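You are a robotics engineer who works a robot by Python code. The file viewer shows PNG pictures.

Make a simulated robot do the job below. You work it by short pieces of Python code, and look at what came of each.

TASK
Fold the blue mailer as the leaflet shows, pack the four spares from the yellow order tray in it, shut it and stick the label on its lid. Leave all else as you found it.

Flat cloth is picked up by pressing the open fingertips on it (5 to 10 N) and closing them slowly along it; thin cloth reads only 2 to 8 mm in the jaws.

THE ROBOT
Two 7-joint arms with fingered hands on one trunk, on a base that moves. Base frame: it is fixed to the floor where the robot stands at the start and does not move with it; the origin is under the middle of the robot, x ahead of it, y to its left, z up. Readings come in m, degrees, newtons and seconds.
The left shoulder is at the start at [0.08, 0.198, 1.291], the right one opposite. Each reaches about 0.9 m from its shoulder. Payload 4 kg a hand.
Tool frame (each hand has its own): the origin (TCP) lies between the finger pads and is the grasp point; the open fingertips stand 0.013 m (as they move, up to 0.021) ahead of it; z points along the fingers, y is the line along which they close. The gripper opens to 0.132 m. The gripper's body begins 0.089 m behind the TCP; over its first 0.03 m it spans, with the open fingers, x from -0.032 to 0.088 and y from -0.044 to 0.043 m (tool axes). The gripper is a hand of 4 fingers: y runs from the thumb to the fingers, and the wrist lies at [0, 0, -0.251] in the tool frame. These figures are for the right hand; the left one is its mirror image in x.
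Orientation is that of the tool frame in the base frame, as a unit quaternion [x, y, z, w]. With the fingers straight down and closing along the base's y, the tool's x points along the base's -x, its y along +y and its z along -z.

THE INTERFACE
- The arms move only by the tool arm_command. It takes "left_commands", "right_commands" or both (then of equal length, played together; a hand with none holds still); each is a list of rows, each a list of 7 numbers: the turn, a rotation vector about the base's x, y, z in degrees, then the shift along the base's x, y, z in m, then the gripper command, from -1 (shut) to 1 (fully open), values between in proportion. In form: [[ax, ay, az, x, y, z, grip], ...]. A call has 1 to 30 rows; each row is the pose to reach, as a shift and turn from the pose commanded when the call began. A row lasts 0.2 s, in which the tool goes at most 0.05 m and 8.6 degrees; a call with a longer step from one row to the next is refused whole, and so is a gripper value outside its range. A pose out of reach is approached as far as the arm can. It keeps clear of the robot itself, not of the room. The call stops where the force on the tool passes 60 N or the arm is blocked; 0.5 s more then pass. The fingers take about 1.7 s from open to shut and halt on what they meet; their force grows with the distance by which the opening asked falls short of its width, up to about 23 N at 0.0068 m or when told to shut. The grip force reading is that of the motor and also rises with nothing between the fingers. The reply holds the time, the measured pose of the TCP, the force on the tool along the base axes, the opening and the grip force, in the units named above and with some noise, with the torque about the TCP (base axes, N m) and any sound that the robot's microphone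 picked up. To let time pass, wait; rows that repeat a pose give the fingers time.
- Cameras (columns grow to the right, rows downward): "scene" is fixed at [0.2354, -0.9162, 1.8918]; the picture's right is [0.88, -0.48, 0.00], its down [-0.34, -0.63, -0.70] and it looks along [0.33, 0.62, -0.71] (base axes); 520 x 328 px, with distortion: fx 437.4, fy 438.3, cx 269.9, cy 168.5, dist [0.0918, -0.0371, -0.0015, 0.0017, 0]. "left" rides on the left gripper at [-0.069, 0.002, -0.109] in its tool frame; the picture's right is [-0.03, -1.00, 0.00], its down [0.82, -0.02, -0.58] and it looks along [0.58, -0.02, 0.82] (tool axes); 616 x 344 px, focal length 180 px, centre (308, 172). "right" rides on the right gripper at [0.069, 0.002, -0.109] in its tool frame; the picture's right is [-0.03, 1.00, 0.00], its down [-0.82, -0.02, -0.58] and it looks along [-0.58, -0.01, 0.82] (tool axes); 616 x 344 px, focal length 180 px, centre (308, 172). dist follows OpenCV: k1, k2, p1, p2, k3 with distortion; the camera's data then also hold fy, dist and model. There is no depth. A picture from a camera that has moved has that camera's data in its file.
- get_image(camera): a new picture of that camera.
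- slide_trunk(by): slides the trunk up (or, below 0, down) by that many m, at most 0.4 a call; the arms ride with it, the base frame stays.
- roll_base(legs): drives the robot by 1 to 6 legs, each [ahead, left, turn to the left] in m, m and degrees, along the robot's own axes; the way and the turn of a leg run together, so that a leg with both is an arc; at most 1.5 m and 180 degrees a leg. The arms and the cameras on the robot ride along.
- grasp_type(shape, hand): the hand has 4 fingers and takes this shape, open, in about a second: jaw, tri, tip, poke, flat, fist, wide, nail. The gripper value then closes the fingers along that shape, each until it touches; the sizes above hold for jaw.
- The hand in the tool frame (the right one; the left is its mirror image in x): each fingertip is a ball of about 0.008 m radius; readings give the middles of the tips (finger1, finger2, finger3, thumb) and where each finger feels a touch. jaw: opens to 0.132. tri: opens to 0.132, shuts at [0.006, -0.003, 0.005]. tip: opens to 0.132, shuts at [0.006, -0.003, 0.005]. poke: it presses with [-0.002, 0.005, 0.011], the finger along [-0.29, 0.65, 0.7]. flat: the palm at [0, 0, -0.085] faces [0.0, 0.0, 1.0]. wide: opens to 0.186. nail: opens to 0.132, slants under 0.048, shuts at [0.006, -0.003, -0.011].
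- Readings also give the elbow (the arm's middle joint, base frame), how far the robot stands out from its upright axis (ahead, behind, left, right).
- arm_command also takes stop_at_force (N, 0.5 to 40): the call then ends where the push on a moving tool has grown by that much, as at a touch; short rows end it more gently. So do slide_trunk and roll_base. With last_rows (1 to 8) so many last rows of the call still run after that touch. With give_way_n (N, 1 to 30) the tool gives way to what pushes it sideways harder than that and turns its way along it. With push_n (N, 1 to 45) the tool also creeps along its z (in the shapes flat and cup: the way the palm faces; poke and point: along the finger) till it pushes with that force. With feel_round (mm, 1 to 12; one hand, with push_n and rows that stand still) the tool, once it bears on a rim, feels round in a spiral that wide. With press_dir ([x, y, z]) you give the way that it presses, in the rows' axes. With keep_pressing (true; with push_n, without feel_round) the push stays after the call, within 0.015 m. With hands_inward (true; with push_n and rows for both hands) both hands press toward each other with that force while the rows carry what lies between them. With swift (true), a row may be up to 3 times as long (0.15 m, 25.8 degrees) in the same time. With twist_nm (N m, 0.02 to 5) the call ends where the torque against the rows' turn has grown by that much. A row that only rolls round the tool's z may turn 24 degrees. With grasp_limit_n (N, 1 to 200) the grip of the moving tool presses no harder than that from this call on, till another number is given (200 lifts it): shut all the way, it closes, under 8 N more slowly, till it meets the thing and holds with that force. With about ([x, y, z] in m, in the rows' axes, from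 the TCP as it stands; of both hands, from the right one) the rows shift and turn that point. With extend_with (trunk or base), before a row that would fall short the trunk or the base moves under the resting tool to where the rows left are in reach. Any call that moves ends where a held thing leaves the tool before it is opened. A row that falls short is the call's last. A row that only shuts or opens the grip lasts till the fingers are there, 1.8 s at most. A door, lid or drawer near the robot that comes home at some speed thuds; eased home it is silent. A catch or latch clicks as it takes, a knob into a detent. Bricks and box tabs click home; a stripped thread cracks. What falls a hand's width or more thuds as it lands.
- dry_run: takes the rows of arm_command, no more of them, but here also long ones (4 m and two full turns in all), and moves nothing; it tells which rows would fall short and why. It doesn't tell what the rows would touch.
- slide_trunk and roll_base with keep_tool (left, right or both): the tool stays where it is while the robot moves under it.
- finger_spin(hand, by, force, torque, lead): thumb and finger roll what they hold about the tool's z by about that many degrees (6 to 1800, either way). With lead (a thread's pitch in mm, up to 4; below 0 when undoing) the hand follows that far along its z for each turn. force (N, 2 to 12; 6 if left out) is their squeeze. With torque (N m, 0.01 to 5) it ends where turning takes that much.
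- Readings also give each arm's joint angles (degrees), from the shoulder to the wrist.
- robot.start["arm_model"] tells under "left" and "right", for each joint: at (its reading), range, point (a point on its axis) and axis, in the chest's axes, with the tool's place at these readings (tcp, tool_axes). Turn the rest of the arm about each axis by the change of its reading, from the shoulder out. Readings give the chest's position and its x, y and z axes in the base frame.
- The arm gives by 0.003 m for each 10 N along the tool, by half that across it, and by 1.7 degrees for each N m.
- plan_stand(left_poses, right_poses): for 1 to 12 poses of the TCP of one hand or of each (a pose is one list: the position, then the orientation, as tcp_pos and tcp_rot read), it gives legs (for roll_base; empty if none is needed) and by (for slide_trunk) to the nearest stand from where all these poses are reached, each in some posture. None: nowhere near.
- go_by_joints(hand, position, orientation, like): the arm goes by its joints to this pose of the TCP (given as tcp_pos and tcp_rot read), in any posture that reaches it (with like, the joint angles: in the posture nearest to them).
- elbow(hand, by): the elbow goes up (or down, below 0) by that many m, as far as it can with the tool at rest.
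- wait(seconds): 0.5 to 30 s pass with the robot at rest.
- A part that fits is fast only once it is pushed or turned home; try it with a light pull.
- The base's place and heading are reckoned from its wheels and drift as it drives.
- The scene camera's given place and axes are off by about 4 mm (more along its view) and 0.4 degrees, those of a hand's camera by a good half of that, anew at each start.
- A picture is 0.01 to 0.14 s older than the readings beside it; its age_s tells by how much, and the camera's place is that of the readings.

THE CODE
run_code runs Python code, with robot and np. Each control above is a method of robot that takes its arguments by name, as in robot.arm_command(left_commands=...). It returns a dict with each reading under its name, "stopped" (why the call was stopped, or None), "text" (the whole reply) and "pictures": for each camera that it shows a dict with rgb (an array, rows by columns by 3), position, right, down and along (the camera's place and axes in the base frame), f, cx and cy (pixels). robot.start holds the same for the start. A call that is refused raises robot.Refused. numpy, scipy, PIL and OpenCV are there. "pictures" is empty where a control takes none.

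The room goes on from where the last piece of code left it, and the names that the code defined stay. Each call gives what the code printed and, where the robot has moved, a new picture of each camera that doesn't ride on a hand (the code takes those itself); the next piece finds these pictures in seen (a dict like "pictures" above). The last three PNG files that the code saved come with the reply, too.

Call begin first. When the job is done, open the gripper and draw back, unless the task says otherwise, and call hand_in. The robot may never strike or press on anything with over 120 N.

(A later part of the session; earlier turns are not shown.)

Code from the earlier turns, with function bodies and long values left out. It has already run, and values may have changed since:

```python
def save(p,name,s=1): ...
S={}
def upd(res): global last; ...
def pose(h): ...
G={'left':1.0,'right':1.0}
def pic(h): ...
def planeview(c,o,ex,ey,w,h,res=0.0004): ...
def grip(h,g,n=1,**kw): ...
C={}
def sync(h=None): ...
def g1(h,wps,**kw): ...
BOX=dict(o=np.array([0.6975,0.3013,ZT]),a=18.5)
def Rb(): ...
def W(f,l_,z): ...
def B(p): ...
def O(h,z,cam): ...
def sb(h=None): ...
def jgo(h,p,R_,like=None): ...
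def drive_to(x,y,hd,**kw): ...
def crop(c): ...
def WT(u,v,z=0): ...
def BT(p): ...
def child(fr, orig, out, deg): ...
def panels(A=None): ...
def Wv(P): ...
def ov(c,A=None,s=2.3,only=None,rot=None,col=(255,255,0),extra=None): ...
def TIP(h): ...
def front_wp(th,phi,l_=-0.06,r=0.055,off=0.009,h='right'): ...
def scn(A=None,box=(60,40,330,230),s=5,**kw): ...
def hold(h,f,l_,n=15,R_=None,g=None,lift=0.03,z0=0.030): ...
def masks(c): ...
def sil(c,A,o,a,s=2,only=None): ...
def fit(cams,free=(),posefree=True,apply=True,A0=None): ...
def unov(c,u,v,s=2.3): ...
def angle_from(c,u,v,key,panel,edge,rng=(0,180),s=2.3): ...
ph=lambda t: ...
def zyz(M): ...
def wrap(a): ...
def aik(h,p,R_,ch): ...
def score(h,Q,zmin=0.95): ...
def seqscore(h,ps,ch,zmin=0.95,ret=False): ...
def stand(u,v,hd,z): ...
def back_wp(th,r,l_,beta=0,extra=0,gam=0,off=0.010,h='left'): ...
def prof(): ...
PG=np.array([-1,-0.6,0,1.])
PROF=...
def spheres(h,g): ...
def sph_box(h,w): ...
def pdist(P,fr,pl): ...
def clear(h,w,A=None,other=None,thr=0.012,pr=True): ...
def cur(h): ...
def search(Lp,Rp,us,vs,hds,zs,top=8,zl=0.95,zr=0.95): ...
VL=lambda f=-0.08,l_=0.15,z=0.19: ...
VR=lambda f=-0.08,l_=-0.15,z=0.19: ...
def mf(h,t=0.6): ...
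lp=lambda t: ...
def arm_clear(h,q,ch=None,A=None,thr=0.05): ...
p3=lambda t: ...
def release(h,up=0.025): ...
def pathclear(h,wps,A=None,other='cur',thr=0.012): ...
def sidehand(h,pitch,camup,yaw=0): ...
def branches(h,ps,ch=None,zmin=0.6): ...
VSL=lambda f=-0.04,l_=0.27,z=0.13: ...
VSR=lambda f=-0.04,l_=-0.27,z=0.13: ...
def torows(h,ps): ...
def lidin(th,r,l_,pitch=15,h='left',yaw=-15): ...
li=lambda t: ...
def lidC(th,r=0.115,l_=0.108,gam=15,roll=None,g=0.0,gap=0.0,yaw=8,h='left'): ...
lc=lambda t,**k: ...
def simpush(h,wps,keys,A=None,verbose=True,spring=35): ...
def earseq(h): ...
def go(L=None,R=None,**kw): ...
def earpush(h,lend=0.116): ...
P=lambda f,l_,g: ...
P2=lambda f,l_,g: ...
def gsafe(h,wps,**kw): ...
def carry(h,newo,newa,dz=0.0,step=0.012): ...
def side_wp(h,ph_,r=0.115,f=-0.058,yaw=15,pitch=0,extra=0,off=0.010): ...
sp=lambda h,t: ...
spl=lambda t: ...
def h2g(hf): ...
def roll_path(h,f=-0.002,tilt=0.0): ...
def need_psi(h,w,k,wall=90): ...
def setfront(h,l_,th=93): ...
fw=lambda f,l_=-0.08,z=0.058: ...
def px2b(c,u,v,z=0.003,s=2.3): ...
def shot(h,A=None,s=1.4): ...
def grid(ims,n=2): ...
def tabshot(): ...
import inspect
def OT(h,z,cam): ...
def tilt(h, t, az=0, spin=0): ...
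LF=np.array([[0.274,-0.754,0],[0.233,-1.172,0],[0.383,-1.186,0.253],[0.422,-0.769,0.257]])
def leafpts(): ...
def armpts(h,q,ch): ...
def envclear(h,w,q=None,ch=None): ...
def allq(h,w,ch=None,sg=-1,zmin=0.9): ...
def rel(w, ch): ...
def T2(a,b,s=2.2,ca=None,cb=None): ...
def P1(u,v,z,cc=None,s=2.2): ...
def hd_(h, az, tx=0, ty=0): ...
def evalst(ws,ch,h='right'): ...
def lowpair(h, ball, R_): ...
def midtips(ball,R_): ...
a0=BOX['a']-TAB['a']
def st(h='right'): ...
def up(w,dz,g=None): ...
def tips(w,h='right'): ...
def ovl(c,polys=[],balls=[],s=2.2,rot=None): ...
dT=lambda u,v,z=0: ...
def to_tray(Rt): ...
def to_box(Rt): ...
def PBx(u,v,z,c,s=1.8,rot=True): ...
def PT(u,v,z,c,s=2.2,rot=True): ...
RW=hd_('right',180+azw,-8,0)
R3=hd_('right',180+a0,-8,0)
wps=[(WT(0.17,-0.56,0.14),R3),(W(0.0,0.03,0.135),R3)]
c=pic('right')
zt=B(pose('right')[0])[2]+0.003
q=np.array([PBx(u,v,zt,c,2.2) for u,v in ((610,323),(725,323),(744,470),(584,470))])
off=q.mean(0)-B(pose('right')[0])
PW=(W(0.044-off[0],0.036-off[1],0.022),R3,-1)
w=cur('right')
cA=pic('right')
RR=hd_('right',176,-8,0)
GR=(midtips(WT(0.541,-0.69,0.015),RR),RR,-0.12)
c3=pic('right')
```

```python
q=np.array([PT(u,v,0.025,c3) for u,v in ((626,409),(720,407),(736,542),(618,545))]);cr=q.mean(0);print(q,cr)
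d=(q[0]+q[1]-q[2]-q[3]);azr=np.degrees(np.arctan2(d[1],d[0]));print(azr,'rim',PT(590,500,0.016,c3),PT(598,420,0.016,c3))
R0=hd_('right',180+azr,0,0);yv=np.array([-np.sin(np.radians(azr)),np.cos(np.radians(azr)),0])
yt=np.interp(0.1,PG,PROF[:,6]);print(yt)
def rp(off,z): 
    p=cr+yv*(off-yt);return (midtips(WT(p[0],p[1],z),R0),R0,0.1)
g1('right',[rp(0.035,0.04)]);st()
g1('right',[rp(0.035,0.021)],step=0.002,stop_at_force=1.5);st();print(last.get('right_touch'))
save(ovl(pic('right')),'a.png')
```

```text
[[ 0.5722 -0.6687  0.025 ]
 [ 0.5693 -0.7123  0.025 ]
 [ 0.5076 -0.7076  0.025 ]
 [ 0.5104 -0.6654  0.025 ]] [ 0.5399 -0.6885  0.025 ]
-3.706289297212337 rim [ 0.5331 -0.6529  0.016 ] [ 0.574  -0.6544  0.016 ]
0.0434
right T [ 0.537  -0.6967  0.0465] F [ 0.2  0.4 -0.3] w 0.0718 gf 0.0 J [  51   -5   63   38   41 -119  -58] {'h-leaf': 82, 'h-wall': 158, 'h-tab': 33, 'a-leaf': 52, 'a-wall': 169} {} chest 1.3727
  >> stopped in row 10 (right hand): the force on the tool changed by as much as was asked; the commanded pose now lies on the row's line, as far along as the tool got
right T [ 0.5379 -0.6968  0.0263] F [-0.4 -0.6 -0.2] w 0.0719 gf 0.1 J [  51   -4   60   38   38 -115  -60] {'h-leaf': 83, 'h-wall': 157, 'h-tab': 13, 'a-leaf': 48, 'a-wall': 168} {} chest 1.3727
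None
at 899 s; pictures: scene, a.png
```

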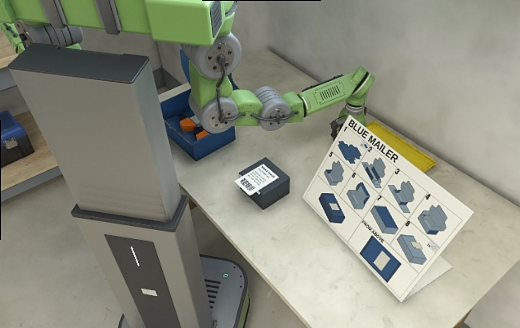

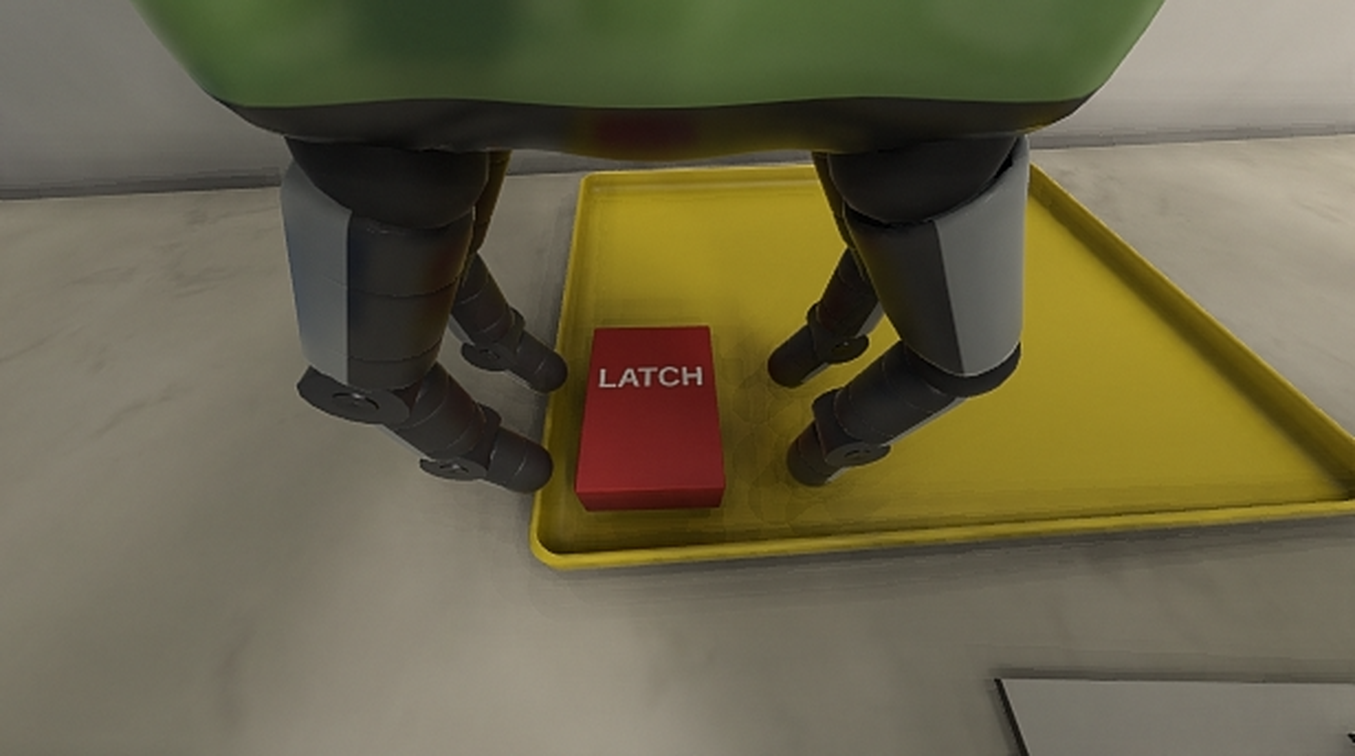

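```python
g1('right',[rp(0.035,0.0228),rp(0.026,0.0225),rp(0.020,0.020),rp(0.006,0.018)],step=0.003);st()
c4=pic('right')
q=cr+yv*(-0.024)
GR=(midtips(WT(q[0],q[1],0.015),RR:=hd_('right',180+azr,-8,0)),RR,-0.12)
g1('right',[rp(0.016,0.018),GR],step=0.004);st()
c5=pic('right')
save(grid([ovl(c4,s=1.5),ovl(c5,s=1.5)],1),'a.png')
```

```text
right T [ 0.5373 -0.7264  0.0234] F [-0.4  0.8  0.1] w 0.0726 gf 0.1 J [  55   -2   58   37   38 -114  -64] {'h-leaf': 69, 'h-wall': 158, 'h-tab': 10, 'a-leaf': 26, 'a-wall': 170} {} chest 1.3727
right T [ 0.5376 -0.7127  0.0212] F [-0.1 -0.1 -1. ] w 0.0574 gf 0.0 J [  54  -11   60   46   35 -106  -67] {'h-leaf': 46, 'h-wall': 183, 'h-tab': 5, 'a-leaf': 31, 'a-wall': 192} {} chest 1.3733
at 904 s; pictures: scene, a.png
```

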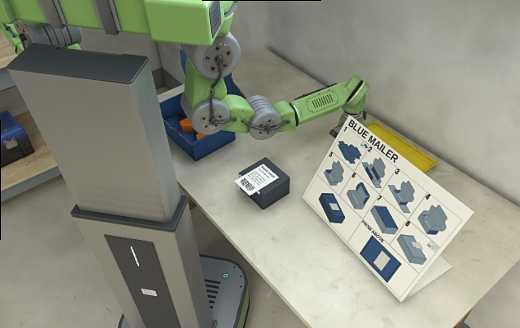

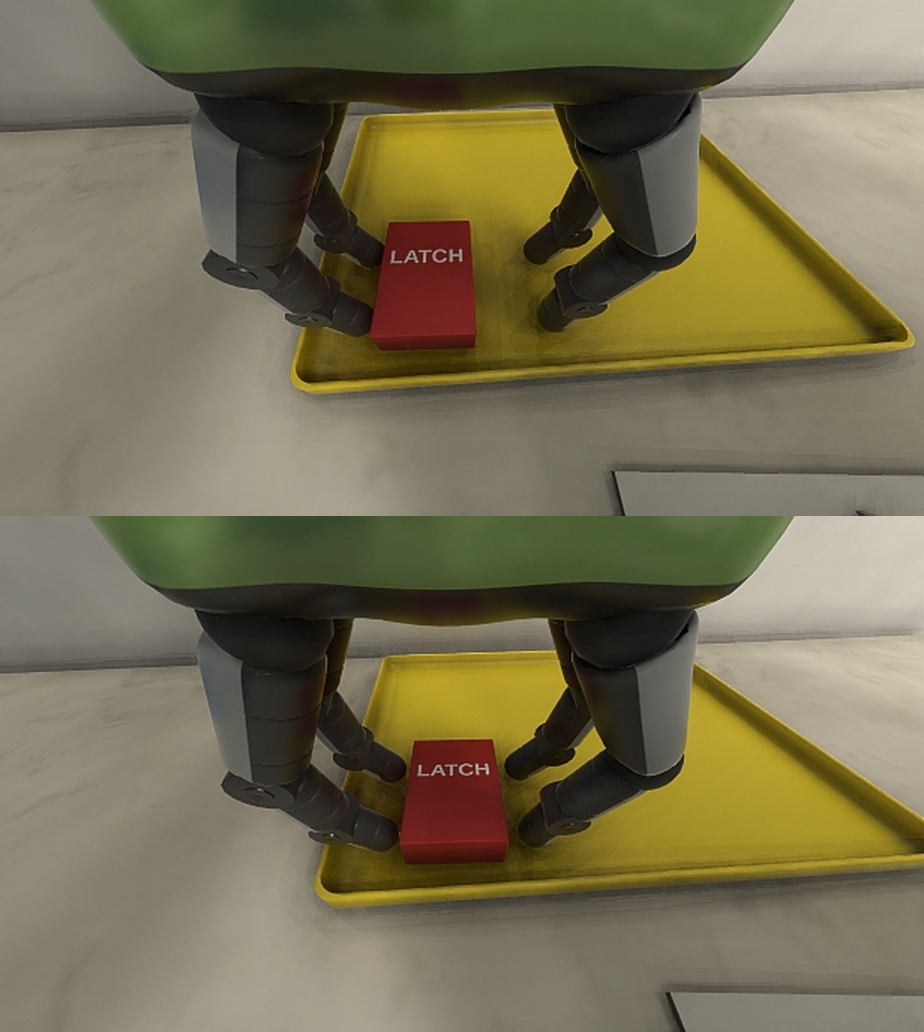

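```python
grip('right',-1,grasp_limit_n=12);print(last.get('right_touch'))
w=(C['right'][0],C['right'][1],-1)
g1('right',[up(w,0.02)],step=0.006);g1('right',[up(w,0.10)],step=0.02);st();print(last.get('right_touch'))
cT=pic('right')
to_box(RR)
wps=[(WT(0.17,-0.56,0.14),R3),(W(0.0,-0.03,0.135),R3)]
print(pathclear('right',wps,thr=0.03));g1('right',wps,step=0.025);st()
c=pic('right');save(ovl(cT,s=1.5),'b.png');save(ov(c,s=2.2,only=['floor','Bk','F','pL','pR']),'a.png')
```

```text
[[0.0197, 0.0262, 0.0087], [-0.0183, 0.0224, 0.005], [-0.0196, -0.0218, 0.0051], [0.0211, -0.0261, 0.01]]
right T [ 0.5359 -0.7137  0.1206] F [-0.4 -0.3 -0.5] w 0.041 gf 11.8 J [  54  -14   76   46   45 -124  -57] {'h-leaf': 38, 'h-wall': 187, 'h-tab': 105, 'a-leaf': 71, 'a-wall': 193} {} chest 1.375
[[0.0176, 0.0237, 0.0049], [-0.0184, 0.0234, 0.0058], [-0.0181, -0.0215, 0.005], [0.0182, -0.0205, 0.0043]]
base [0.0126, 0.0194, 49.8]
right T [ 0.1798 -0.5884  0.1396] F [ 0.5  0.1 -0.2] w 0.041 gf 12.2 J [  48  -29   86   54   47 -129  -48] {'h-leaf': 196, 'h-wall': 542, 'h-tab': 124, 'a-leaf': 271, 'a-wall': 549} {} chest 1.374
{}
right T [ 0.1801 -0.3054  0.1353] F [ 0.1  0.  -0.2] w 0.0407 gf 11.7 J [   9  -13   82   39   40 -125  -19] {'h-leaf': 436, 'h-wall': 543, 'h-tab': 119, 'a-leaf': 480, 'a-wall': 551} {} chest 1.3673
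at 914 s; pictures: scene, b.png, a.png
```

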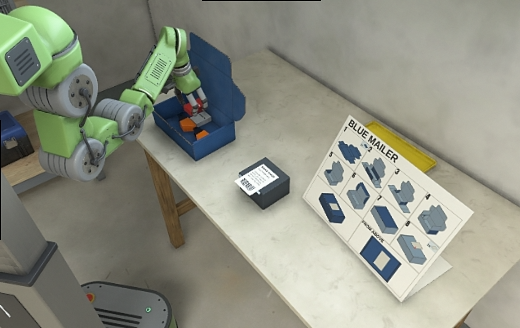

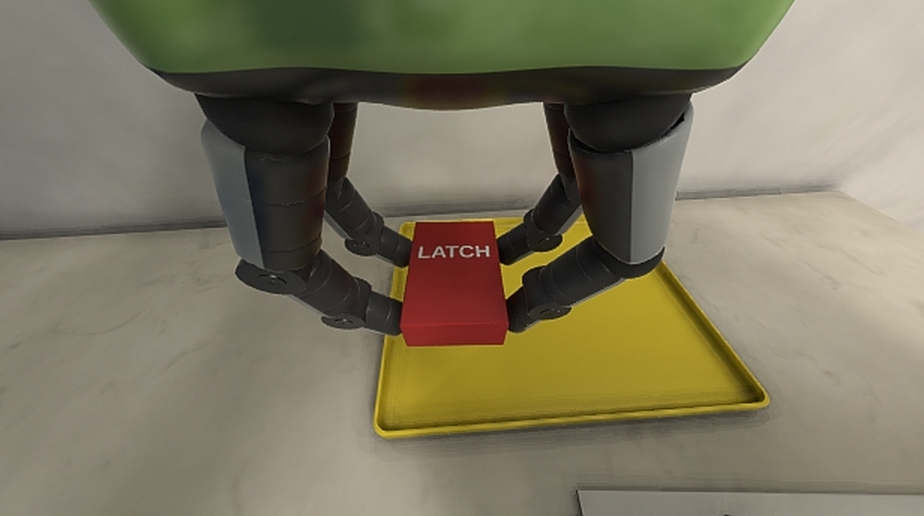

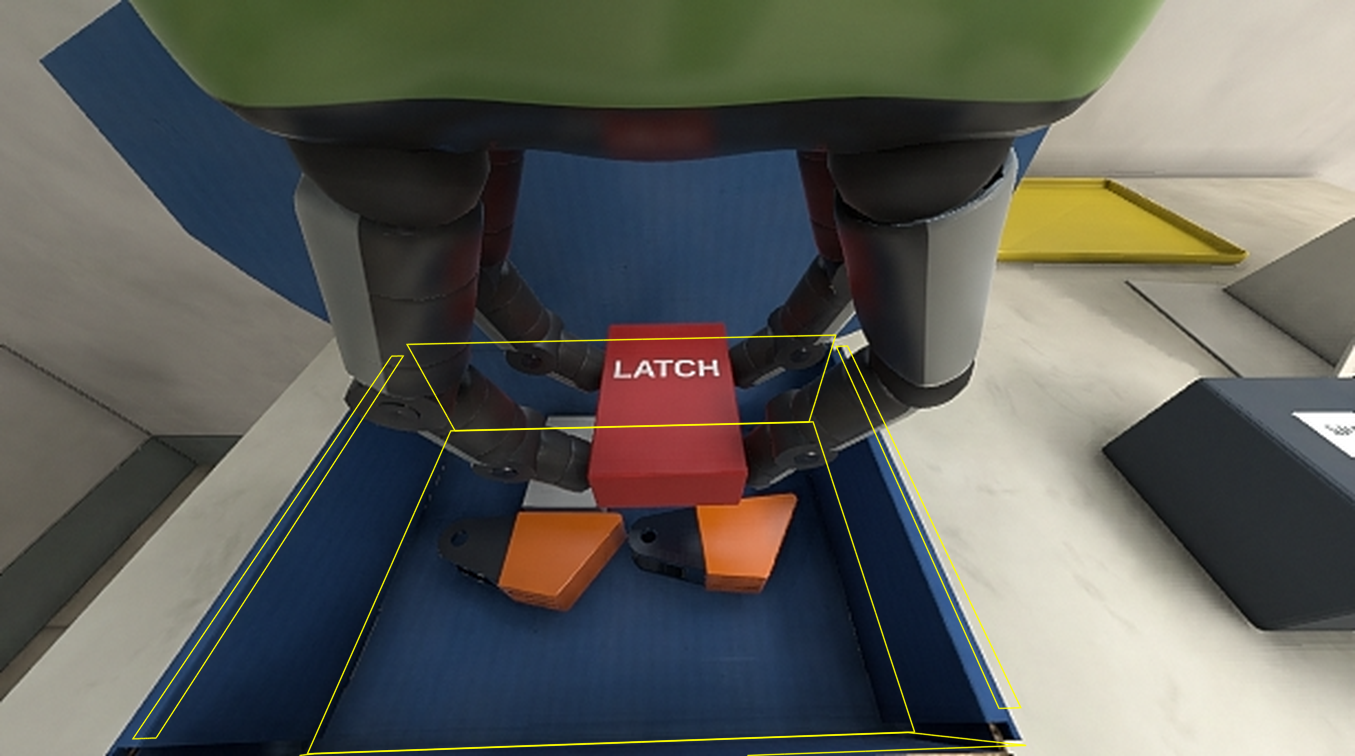

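```python
print('feet',[PBx(u,v,0.032,c,2.2) for u,v in ((517,512),(622,514),(795,494))],'white',PBx(548,417,0.025,c,2.2),PBx(605,508,0.025,c,2.2))
zt=B(pose('right')[0])[2]+0.003
q=np.array([PBx(u,v,zt,c,2.2) for u,v in ((610,325),(725,323),(747,471),(589,474))]);off=q.mean(0)-B(pose('right')[0]);print(q,off)
PR=(W(0.046-off[0],-0.034-off[1],0.022),R3,-1)
print(clear('right',(PR[0],PR[1],-0.2),thr=0.02))
g1('right',[up(PR,0.07),up(PR,0.04)],step=0.015);st()
g1('right',[up(PR,0.012)],step=0.006,stop_at_force=2.5);st()
save(ov(pic('right'),s=2.2,only=['floor','Bk']),'a.png')
```

```text
feet [array([0.0071, 0.0547, 0.032 ]), array([ 0.0045, -0.0008,  0.032 ]), array([ 0.013, -0.094,  0.032])] white [0.0754 0.0534 0.025 ] [0.0113 0.0097 0.025 ]
[[ 0.0295 -0.0058  0.1383]
 [ 0.0293 -0.0487  0.1383]
 [-0.0329 -0.0477  0.1383]
 [-0.0326 -0.0057  0.1383]] [0.0012 0.0025 0.003 ]
{'floor': (4, 'fing'), 'Bk': (12, 'fing'), 'table': (6, 'fing')}
right T [ 0.2251 -0.3112  0.0626] F [-0.5  1.   0.2] w 0.0405 gf 12.1 J [  12   -1   64   34   32 -110  -30] {'h-leaf': 408, 'h-wall': 498, 'h-tab': 47, 'a-leaf': 441, 'a-wall': 506} {} chest 1.3673
right T [ 0.2245 -0.3105  0.0346] F [ 0.5  0.3 -0.9] w 0.0402 gf 11.9 J [  12    0   60   34   30 -105  -32] {'h-leaf': 404, 'h-wall': 498, 'h-tab': 19, 'a-leaf': 434, 'a-wall': 506} {} chest 1.3673
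at 918 s; pictures: scene, a.png
```

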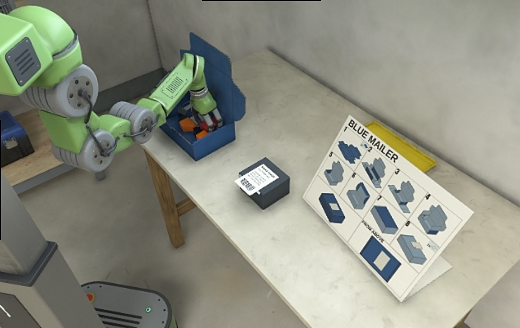

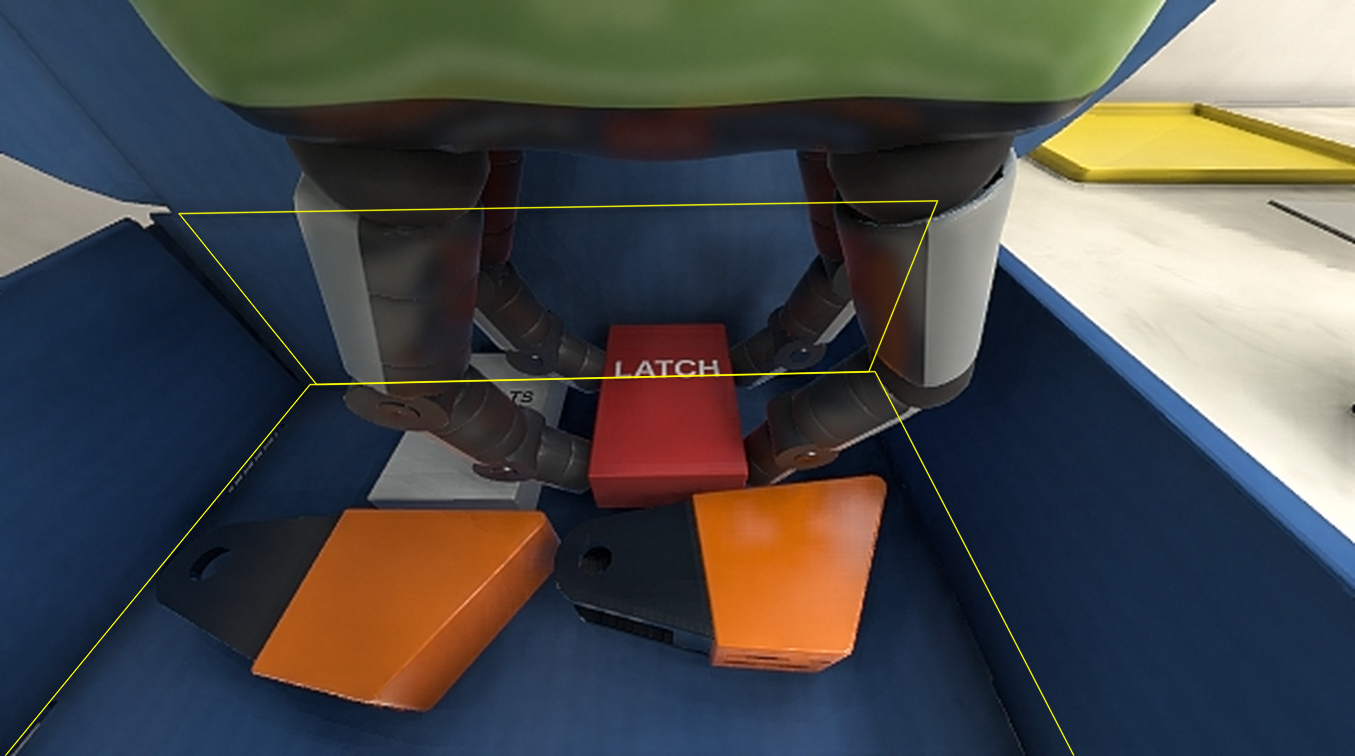

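```python
PR=(PR[0]+Rb().apply([0.001,-0.006,0]),R3,-1)
g1('right',[up(PR,0.011)],step=0.004)
gsafe('right',[up(PR,-0.004)],step=0.003,stop_at_force=2);st()
sync('right');grip('right',-0.24,grasp_limit_n=200);st()
w=cur('right');g1('right',[up(w,0.03)],step=0.008);g1('right',[(W(0,-0.02,0.14),R3)],step=0.025)
g1('right',[(W(-0.03,0.0,0.15),hd_('right',180+a0,-8,0),1)])
c=pic('right');save(ov(c,s=2.2,only=['floor']),'a.png')
```

```text
>> stopped in row 5 (right hand): the force on the tool changed by as much as was asked; the commanded pose now lies on the row's line, as far along as the tool got
right T [ 0.2261 -0.3156  0.0212] F [-0.5  0.7  0.3] w 0.0403 gf 11.2 J [  13    0   58   34   29 -102  -33] {'h-leaf': 398, 'h-wall': 497, 'h-tab': 5, 'a-leaf': 426, 'a-wall': 504} {} chest 1.3673
right T [ 0.2271 -0.3167  0.0217] F [0.3 0.1 1.1] w 0.05 gf 0.1 J [  13    0   58   34   29 -102  -33] {'h-leaf': 381, 'h-wall': 495, 'h-tab': 6, 'a-leaf': 426, 'a-wall': 505} {} chest 1.3673
at 926 s; pictures: scene, a.png
```

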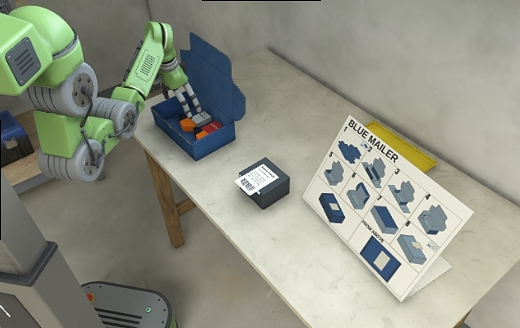

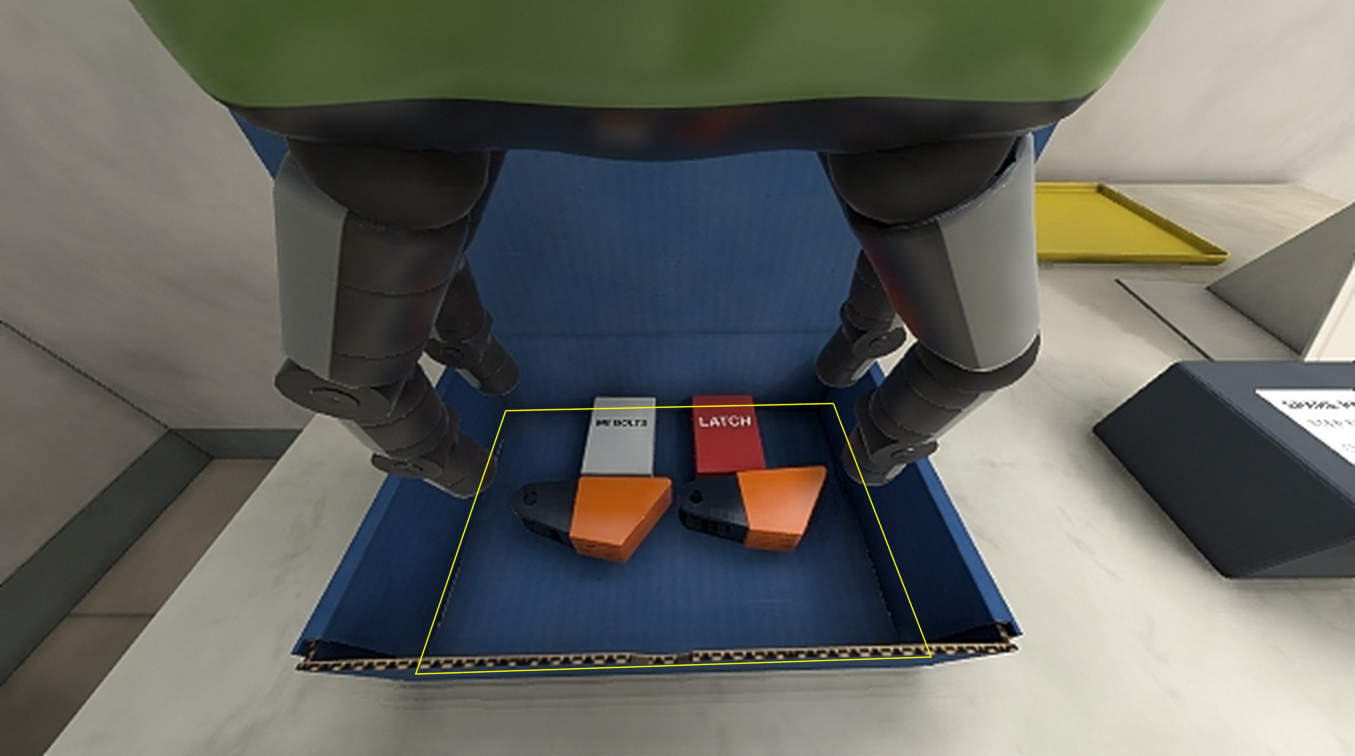

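```python
p=WT(-0.62,-0.42);drive_to(p[0],p[1],50)
p=W(-0.80,0,0);drive_to(p[0],p[1],BOX['a'])
sb()
c=pic('scene')
o=WT(*LF[3]);ex=WT(*LF[2])-o;ex/=np.linalg.norm(ex);ey=WT(*LF[0])-o;ey-=ex*(ey@ex);ey/=np.linalg.norm(ey)
save(planeview(c,o,ex,ey,0.42,0.30,0.0004),'lf.png')
save(scn(box=(120,20,330,200),s=5),'a.png')
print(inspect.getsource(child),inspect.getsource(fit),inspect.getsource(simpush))
```

```text
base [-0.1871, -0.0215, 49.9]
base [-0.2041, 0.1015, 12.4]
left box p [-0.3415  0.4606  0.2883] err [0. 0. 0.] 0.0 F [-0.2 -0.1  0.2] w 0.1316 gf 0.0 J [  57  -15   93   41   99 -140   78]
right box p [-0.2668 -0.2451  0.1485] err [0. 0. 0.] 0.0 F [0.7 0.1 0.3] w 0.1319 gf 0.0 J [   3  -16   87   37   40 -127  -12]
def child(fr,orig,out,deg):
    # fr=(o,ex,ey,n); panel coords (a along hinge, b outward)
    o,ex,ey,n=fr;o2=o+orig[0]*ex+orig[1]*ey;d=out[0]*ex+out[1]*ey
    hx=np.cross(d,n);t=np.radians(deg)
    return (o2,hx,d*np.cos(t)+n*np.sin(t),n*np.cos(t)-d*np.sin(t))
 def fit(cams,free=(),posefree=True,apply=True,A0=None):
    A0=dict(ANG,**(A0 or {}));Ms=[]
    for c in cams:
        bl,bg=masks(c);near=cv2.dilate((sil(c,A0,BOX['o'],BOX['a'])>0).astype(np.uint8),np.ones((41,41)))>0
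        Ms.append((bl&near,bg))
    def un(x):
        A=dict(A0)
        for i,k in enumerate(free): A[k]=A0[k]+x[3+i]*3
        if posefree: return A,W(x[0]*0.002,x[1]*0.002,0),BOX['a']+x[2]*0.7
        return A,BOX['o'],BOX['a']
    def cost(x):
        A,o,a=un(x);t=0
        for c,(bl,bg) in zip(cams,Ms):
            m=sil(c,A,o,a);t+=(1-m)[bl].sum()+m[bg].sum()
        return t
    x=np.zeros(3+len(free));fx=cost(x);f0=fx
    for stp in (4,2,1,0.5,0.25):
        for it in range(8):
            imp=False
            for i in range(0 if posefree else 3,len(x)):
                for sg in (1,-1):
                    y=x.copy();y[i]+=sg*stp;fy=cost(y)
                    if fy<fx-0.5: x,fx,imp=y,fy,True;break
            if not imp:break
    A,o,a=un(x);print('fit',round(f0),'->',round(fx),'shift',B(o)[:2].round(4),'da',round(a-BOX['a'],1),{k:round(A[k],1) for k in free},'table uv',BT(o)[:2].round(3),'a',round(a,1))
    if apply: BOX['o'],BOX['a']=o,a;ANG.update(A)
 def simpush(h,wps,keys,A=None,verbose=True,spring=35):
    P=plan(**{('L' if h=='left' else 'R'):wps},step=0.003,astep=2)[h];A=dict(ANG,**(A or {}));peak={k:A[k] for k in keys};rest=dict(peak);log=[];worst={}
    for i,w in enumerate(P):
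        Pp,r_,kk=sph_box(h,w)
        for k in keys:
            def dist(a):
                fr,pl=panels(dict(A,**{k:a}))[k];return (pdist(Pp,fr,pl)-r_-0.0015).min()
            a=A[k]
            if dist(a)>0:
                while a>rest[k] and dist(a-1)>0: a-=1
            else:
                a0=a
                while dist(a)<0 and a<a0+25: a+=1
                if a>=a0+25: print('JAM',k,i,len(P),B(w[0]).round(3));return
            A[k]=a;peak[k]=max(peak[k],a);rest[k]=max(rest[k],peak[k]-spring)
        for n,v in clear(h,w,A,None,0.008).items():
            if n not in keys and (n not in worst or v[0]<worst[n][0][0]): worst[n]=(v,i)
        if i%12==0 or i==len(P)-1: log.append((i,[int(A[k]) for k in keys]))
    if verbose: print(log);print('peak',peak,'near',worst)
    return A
at 932 s; pictures: scene, lf.png, a.png
```

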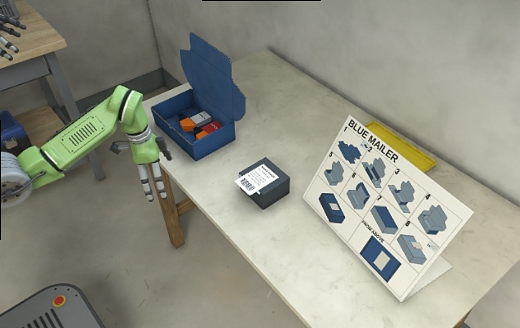

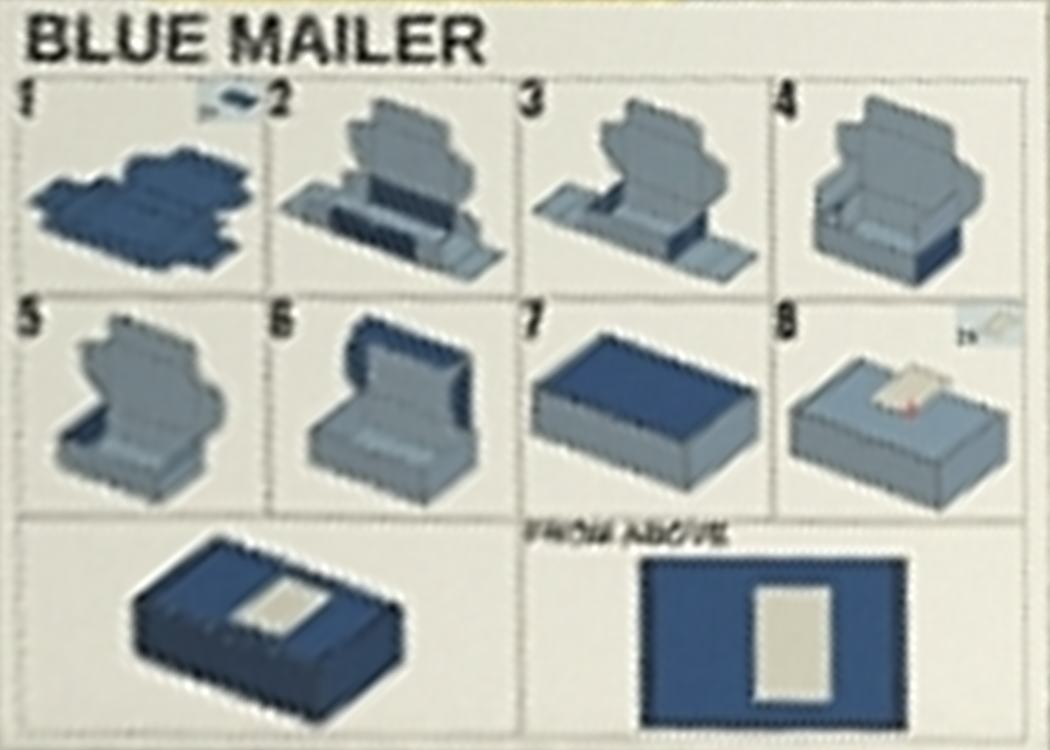

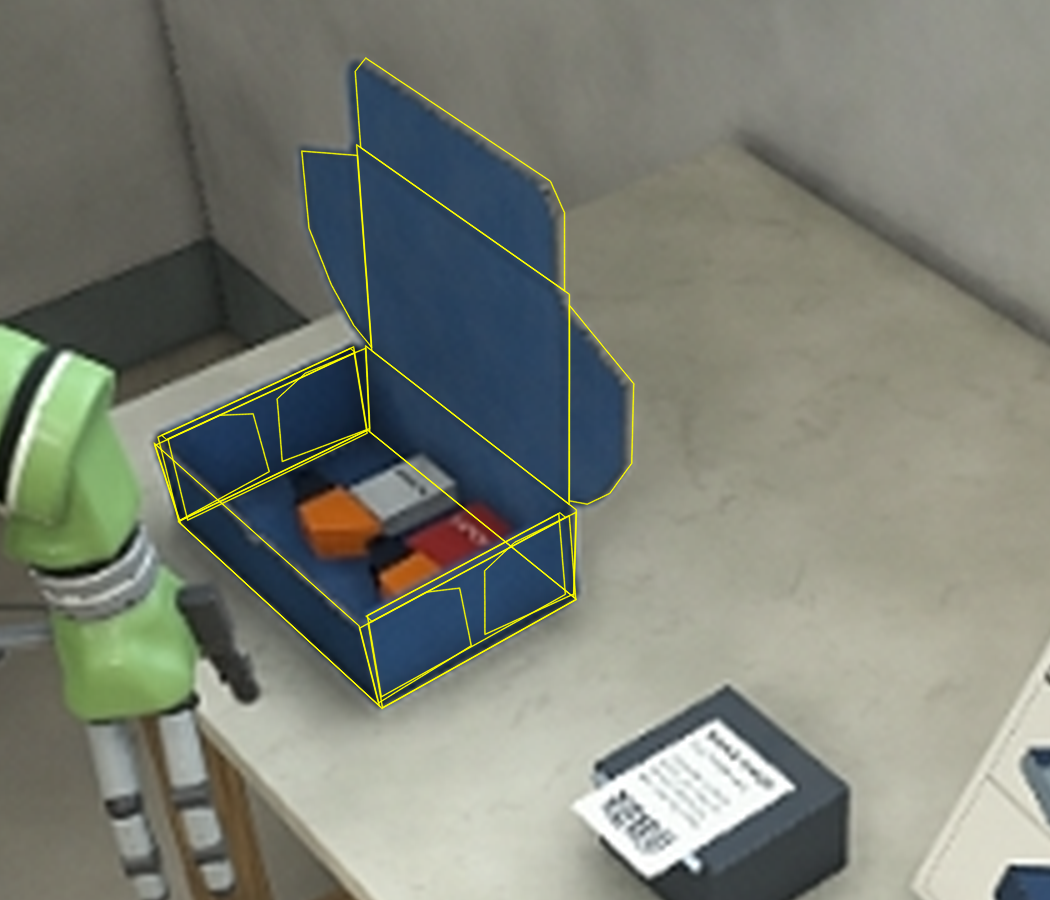

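```python
def sgn(h): return 1 if h=='left' else -1
def tuckw(h,tau,g=-1,l_=0.088,d=0.038,psi=25,back=0,A=None):
    fr=panels(dict(A or {},tuck=tau))['tuck'][0];s=sgn(h);ps=np.radians(psi);lv=np.array([0,s,0.])
    z=-lv*np.cos(ps)-fr[2]*np.sin(ps);R_=O(h,z,fr[2])
    return (Wv(fr[0]+lv*l_+fr[2]*d-z*(0.005+back)),R_,g)
def dustw(h,phi,g=-1,s_=0.105,d=0.041,psi=38,back=0,A=None):
    k='dL' if h=='left' else 'dR';P=panels(dict(A or {},**{k:phi}));fr=P[k][0];ul=P['lid'][0][2];ps=np.radians(psi)
    z=-fr[2]*np.cos(ps)-ul*np.sin(ps);R_=O(h,z,ul)
    return (Wv(fr[0]+ul*s_+fr[2]*d-z*(0.005+back)),R_,g)
for tau in (0,50,100):
    w=tuckw('left',tau);print(tau,B(w[0]).round(3),clear('left',w,{'tuck':tau},tuckw('right',tau),0.02))
print('open',clear('left',tuckw('left',100,-0.5),{'tuck':100},None,0.02),clear('left',tuckw('left',65,-0.5),{'tuck':65},None,0.02))
for phi in (0,45,90):
    w=dustw('left',phi);print(phi,B(w[0]).round(3),clear('left',w,{'tuck':68,'dL':phi},dustw('right',phi),0.02))
for u in (-0.33,-0.365,-0.40):
  for z in (1.33,1.38,1.42):
    p=W(u-0.182,0,0);ch=(np.array([p[0],p[1],z]),Rb().as_matrix())
    o=[]
    for h in ('left','right'):
        for ps in ([tuckw(h,t) for t in (0,35,70,100)],[dustw(h,t) for t in (0,30,60,90)]):
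            o.append([ (lambda r: None if r is None else round(r[1]))(allq(h,w,ch)) for w in ps])
    print(u,z,o)
p=W(-0.547,0,0);ch=(np.array([p[0],p[1],1.40]),Rb().as_matrix())
branches('left',[tuckw('left',t) for t in (0,35,70,100)],ch);branches('left',[dustw('left',t) for t in (0,30,60,90)],ch)
```

```text
0 [0.108 0.093 0.281] {'lid': (12, 'fing'), 'tuck': (-5, 'fing')}
50 [0.076 0.093 0.269] {'lid': (12, 'fing'), 'tuck': (-5, 'fing')}
100 [0.064 0.093 0.237] {'lid': (10, 'fing'), 'tuck': (-5, 'fing'), 'dL': (15, 'fing')}
open {'lid': (7, 'fing'), 'tuck': (12, 'fing'), 'dL': (12, 'fing')} {'lid': (19, 'fing'), 'tuck': (12, 'fing')}
0 [0.1   0.164 0.184] {'dL': (-5, 'fing')}
45 [0.068 0.151 0.187] {'dL': (-5, 'fing')}
90 [0.055 0.119 0.188] {'lid': (20, 'fing'), 'dL': (-5, 'fing')}
-0.33 1.33 [[22, 39, 51, 43], [20, 38, 47, 41], [23, 39, 51, 43], [20, 38, 47, 40]]
-0.33 1.38 [[25, 42, 52, 42], [25, 45, 49, 43], [25, 42, 52, 42], [25, 45, 49, 43]]
-0.33 1.42 [[28, 45, 52, 41], [29, 50, 50, 45], [28, 45, 52, 41], [30, 50, 50, 44]]
-0.365 1.33 [[25, 42, 53, 44], [24, 43, 54, 42], [25, 42, 53, 44], [24, 43, 54, 42]]
-0.365 1.38 [[29, 44, 53, 42], [23, 49, 51, 45], [29, 44, 54, 43], [22, 49, 51, 45]]
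-0.365 1.42 [[28, 47, 50, 41], [10, 51, 54, 47], [27, 47, 50, 41], [12, 51, 54, 47]]
-0.4 1.33 [[19, 43, 54, 44], [None, 46, 52, 44], [20, 44, 54, 44], [None, 47, 52, 44]]
-0.4 1.38 [[None, 42, 48, 43], [None, 50, 52, 47], [None, 42, 48, 43], [None, 50, 51, 46]]
-0.4 1.42 [[None, 39, 46, 39], [None, 47, 55, 48], [None, 39, 46, 39], [None, 47, 55, 48]]
   left 1 [([12, 47, 33, 6, -161, 126, 131], 3), ([14, 12, 61, 23, -148, 114, 115], 15), ([16, -3, 58, 39, -132, 101, 87], 32), ([16, 3, 36, 49, -117, 98, 53], 46)]
   left -1 [([12, 48, 14, 34, 115, -133, 54], 29), ([14, 19, 33, 54, 110, -119, 22], 45), ([16, 3, 40, 57, 111, -102, -25], 53), ([16, 6, 28, 56, 122, -98, -66], 41)]
   left 1 [([16, 70, 2, -2, -169, 113, 121], -4), ([16, 1, 81, 6, -160, 97, 161], 3), ([7, -35, 95, 36, -166, 70, -152], -2), ([-13, -1, 14, 109, 144, 90, -105], 20)]
   left -1 [([16, 56, 5, 23, 94, -127, 34], 19), ([16, 9, 39, 58, 86, -113, 61], 51), ([7, -10, 38, 88, 56, -92, 85], 52), ([-13, -18, 44, 89, 14, -82, 126], 46)]
at 932 s; pictures: none, as the robot has not moved
```

```python
p=W(-0.53,0,0);chs=(np.array([p[0],p[1],S['chest position'][2]]),Rb().as_matrix())
chn=(np.array([p[0],p[1],S['chest position'][2]]),Rb().as_matrix())
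print(S['chest position'])
for h in ('left','right'):
    w=tuckw(h,0,0,back=0.06);r=allq(h,w,chs);print(h,r[0].round(),r[1]);w2=rel(w,chs);print(B(w2[0]).round(3))
    jgo(h,w2[0],w2[1],r[0])
sb()
```

```text
[-0.2035, 0.1031, 1.3674]
left [  17.   45.   32.   23.  126. -146.   65.] 18.015686841543697
[-0.156  0.146  0.305]
right [  17.   44.   33.   23.  125. -146.   64.] 18.349389903487264
[-0.157 -0.148  0.304]
left box p [-0.1554  0.1456  0.3061] err [ 0.2 -0.2  1.1] 0.3 F [-0.5 -0.2  0. ] w 0.1316 gf 0.1 J [  18   45   44    5  119 -141   54]
right box p [-0.1568 -0.1486  0.304 ] err [-0.1 -0.4  0.2] 0.1 F [-0.   0.3 -0.9] w 0.1319 gf 0.1 J [  17   46   45    1  117 -139   51]
at 937 s; pictures: scene
```

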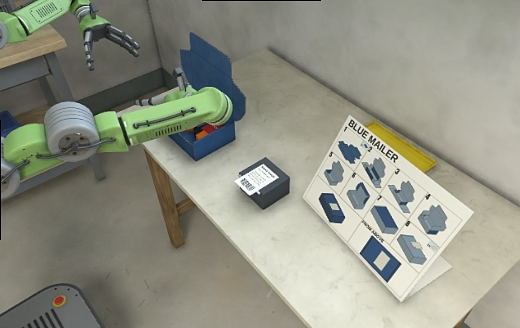

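```python
mv=lambda h,f,l_,z,g=None:(C[h][0]+Rb().apply([f,l_,z]),C[h][1],G[h] if g is None else g)
go(L=[mv('left',-0.01,0.02,0,0.3)],R=[mv('right',-0.01,-0.02,0,0.3)])
p=W(-0.53,0,0);drive_to(p[0],p[1],BOX['a']);sb()
cl,cr_=pic('left'),pic('right')
save(grid([ov(cl,s=1.8),ov(cr_,s=1.8)],1),'a.png')
```

```text
base [0.0511, 0.1579, 12.2]
left box p [0.0986 0.1588 0.3045] err [0. 0. 0.] 0.0 F [ 0.1 -0.4  0.8] w 0.0838 gf 0.0 J [  20   44   47    2  121 -144   55]
right box p [ 0.0966 -0.1739  0.3036] err [0. 0. 0.] 0.0 F [-1.5  0.   0.1] w 0.083 gf 0.1 J [  19   45   46    1  120 -143   54]
at 942 s; pictures: scene, a.png
```

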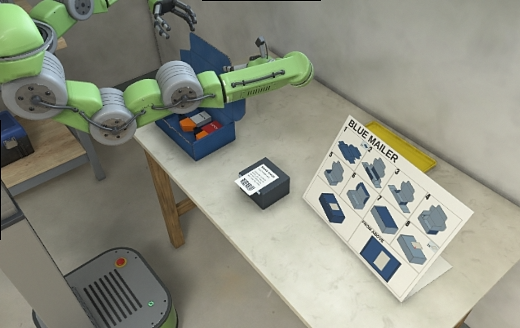

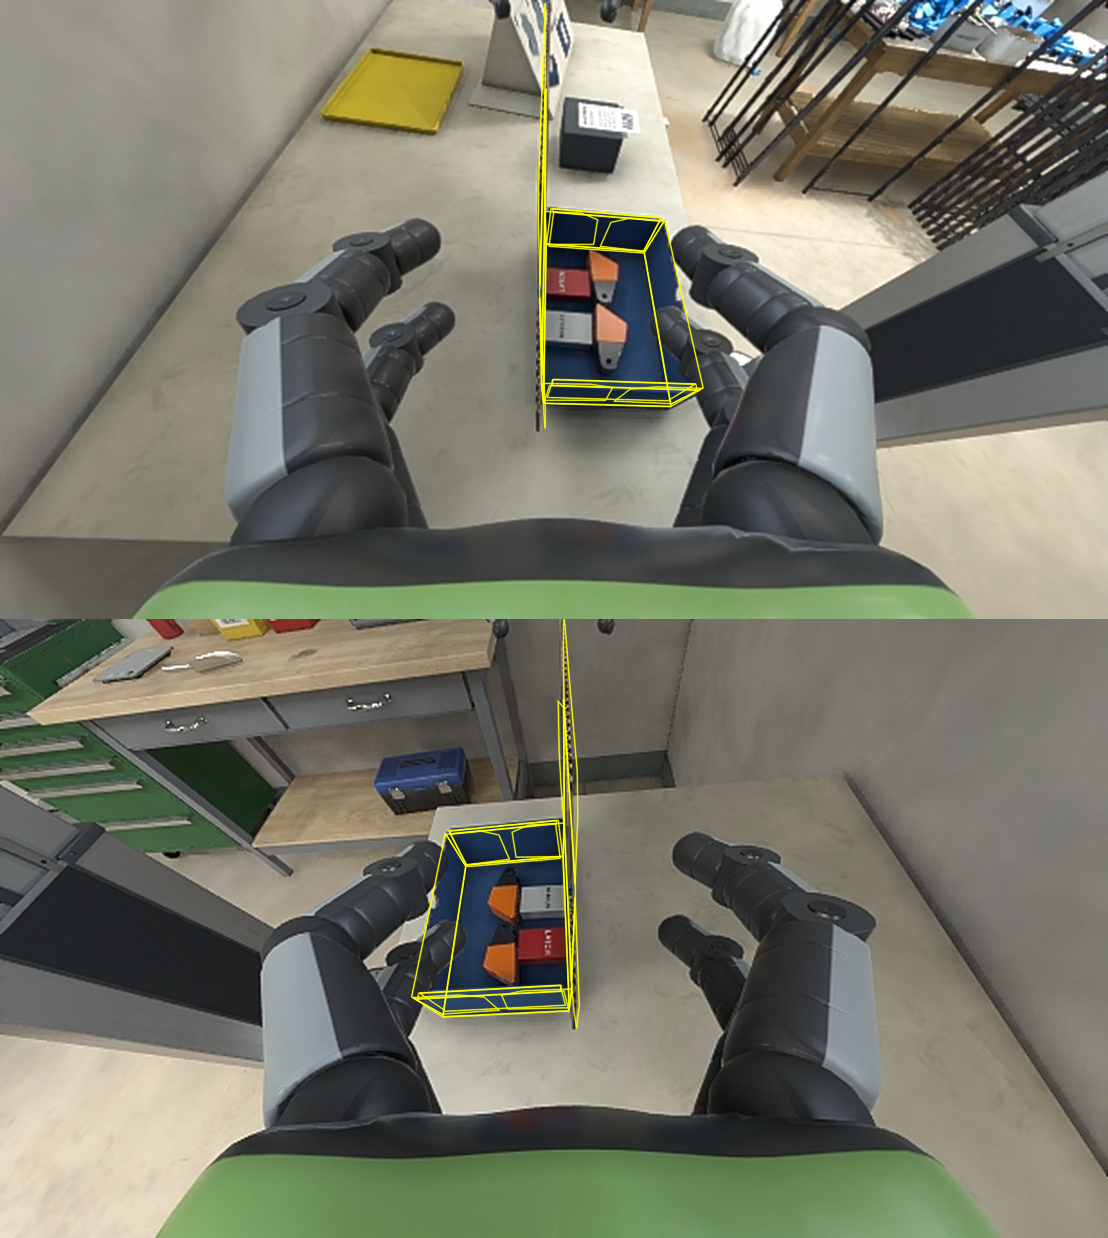

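```python
fit([cl,cr_],apply=False)
go(L=[tuckw('left',0,-0.3,back=0.05),tuckw('left',0,-0.4)],R=[tuckw('right',0,-0.3,back=0.05),tuckw('right',0,-0.4)],step=0.015);sb()
cl,cr_=pic('left'),pic('right')
save(grid([ov(cl,s=2.2,only=['tuck','sL','sR','F','floor'])[:,350:1050],ov(cr_,s=2.2,only=['tuck','sL','sR','F','floor'])[:,350:1050]],2),'a.png')
```

```text
fit 3239 -> 2780 shift [-0.0045  0.002 ] da -0.5 {} table uv [ 0.177 -0.274] a 12.3
left box p [0.1055 0.0932 0.2829] err [-2.1  0.7  1.8] 0.3 F [-0.2  0.4  0.9] w 0.0393 gf 0.0 J [  13   36   48   10  114 -132   51]
right box p [ 0.1057 -0.0939  0.2807] err [-1.9 -1.4 -0.4] 0.3 F [-0.7 -1.1  0.1] w 0.0398 gf 0.1 J [  12   38   47    8  113 -131   50]
at 944 s; pictures: scene, a.png
```

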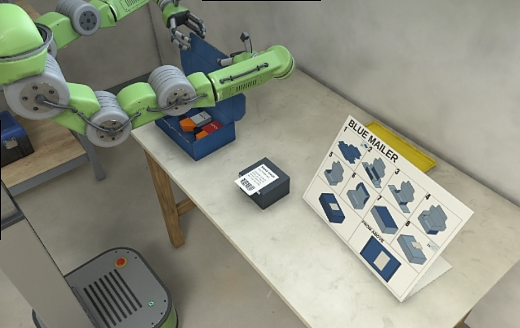

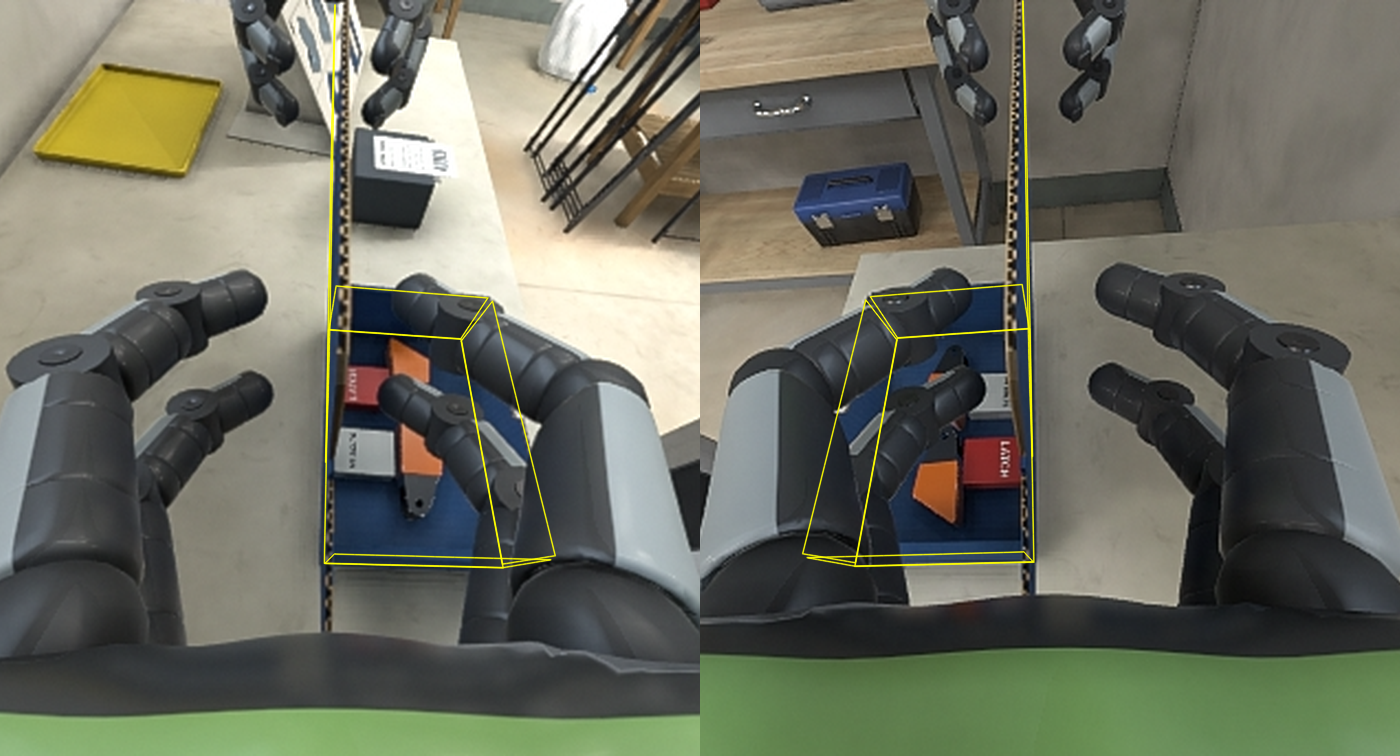

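```python
BOX['o']=W(-0.0035,0.001,0);BOX['a']=BOX['a']-0.2
go(L=[tuckw('left',0,-0.7)],R=[tuckw('right',0,-0.7)])
go(L=[tuckw('left',0,-1)],R=[tuckw('right',0,-1)]);upd(robot.wait(seconds=0.6));sb()
print(last.get('left_touch'),last.get('right_touch'))
go(L=[tuckw('left',t) for t in (15,30,45)],R=[tuckw('right',t) for t in (15,30,45)],astep=4);sb()
cl,cr_=pic('left'),pic('right');A={'tuck':45}
save(grid([ov(cl,A,s=2.2,only=['tuck','lid','sL','sR','F','floor'])[:,300:1100],ov(cr_,A,s=2.2,only=['tuck','lid','sL','sR','F','floor'])[:,300:1100]],2),'a.png')
save(scn(A,box=(120,10,330,180),s=5,only=['tuck','lid','F','sR']),'b.png')
```

```text
left box p [0.1063 0.093  0.2814] err [-1.3  0.5  0.3] 0.4 F [-0.  -2.  -0.2] w 0.0 gf 23.1 J [  13   35   50   10  114 -133   51]
right box p [ 0.1053 -0.0925  0.2816] err [-2.2  0.1  0.5] 0.1 F [ 0.7  2.5 -0.4] w 0.0 gf 22.6 J [  11   36   50    8  113 -131   50]
[[-0.0184, 0.0029, 0.0041], [0.0173, 0.0031, 0.0043], [0.0178, 0.0003, 0.0043], [-0.0184, 0.0, 0.0051]] [[0.0188, 0.0026, 0.005], [-0.0187, 0.002, 0.0051], [-0.0179, -0.0018, 0.0046], [0.0185, -0.0001, 0.0041]]
left box p [0.0752 0.0924 0.2723] err [-3.1 -0.1  0.7] 0.2 F [-0.4 -2.8 -0.6] w 0.0 gf 23.2 J [  16    1   62   43  110 -115   10]
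right box p [ 0.0758 -0.0933  0.2726] err [-2.5 -0.8  1. ] 0.3 F [0.  3.  1.6] w 0.0 gf 23.0 J [  14    1   63   42  108 -113   10]
at 949 s; pictures: scene, a.png, b.png
```

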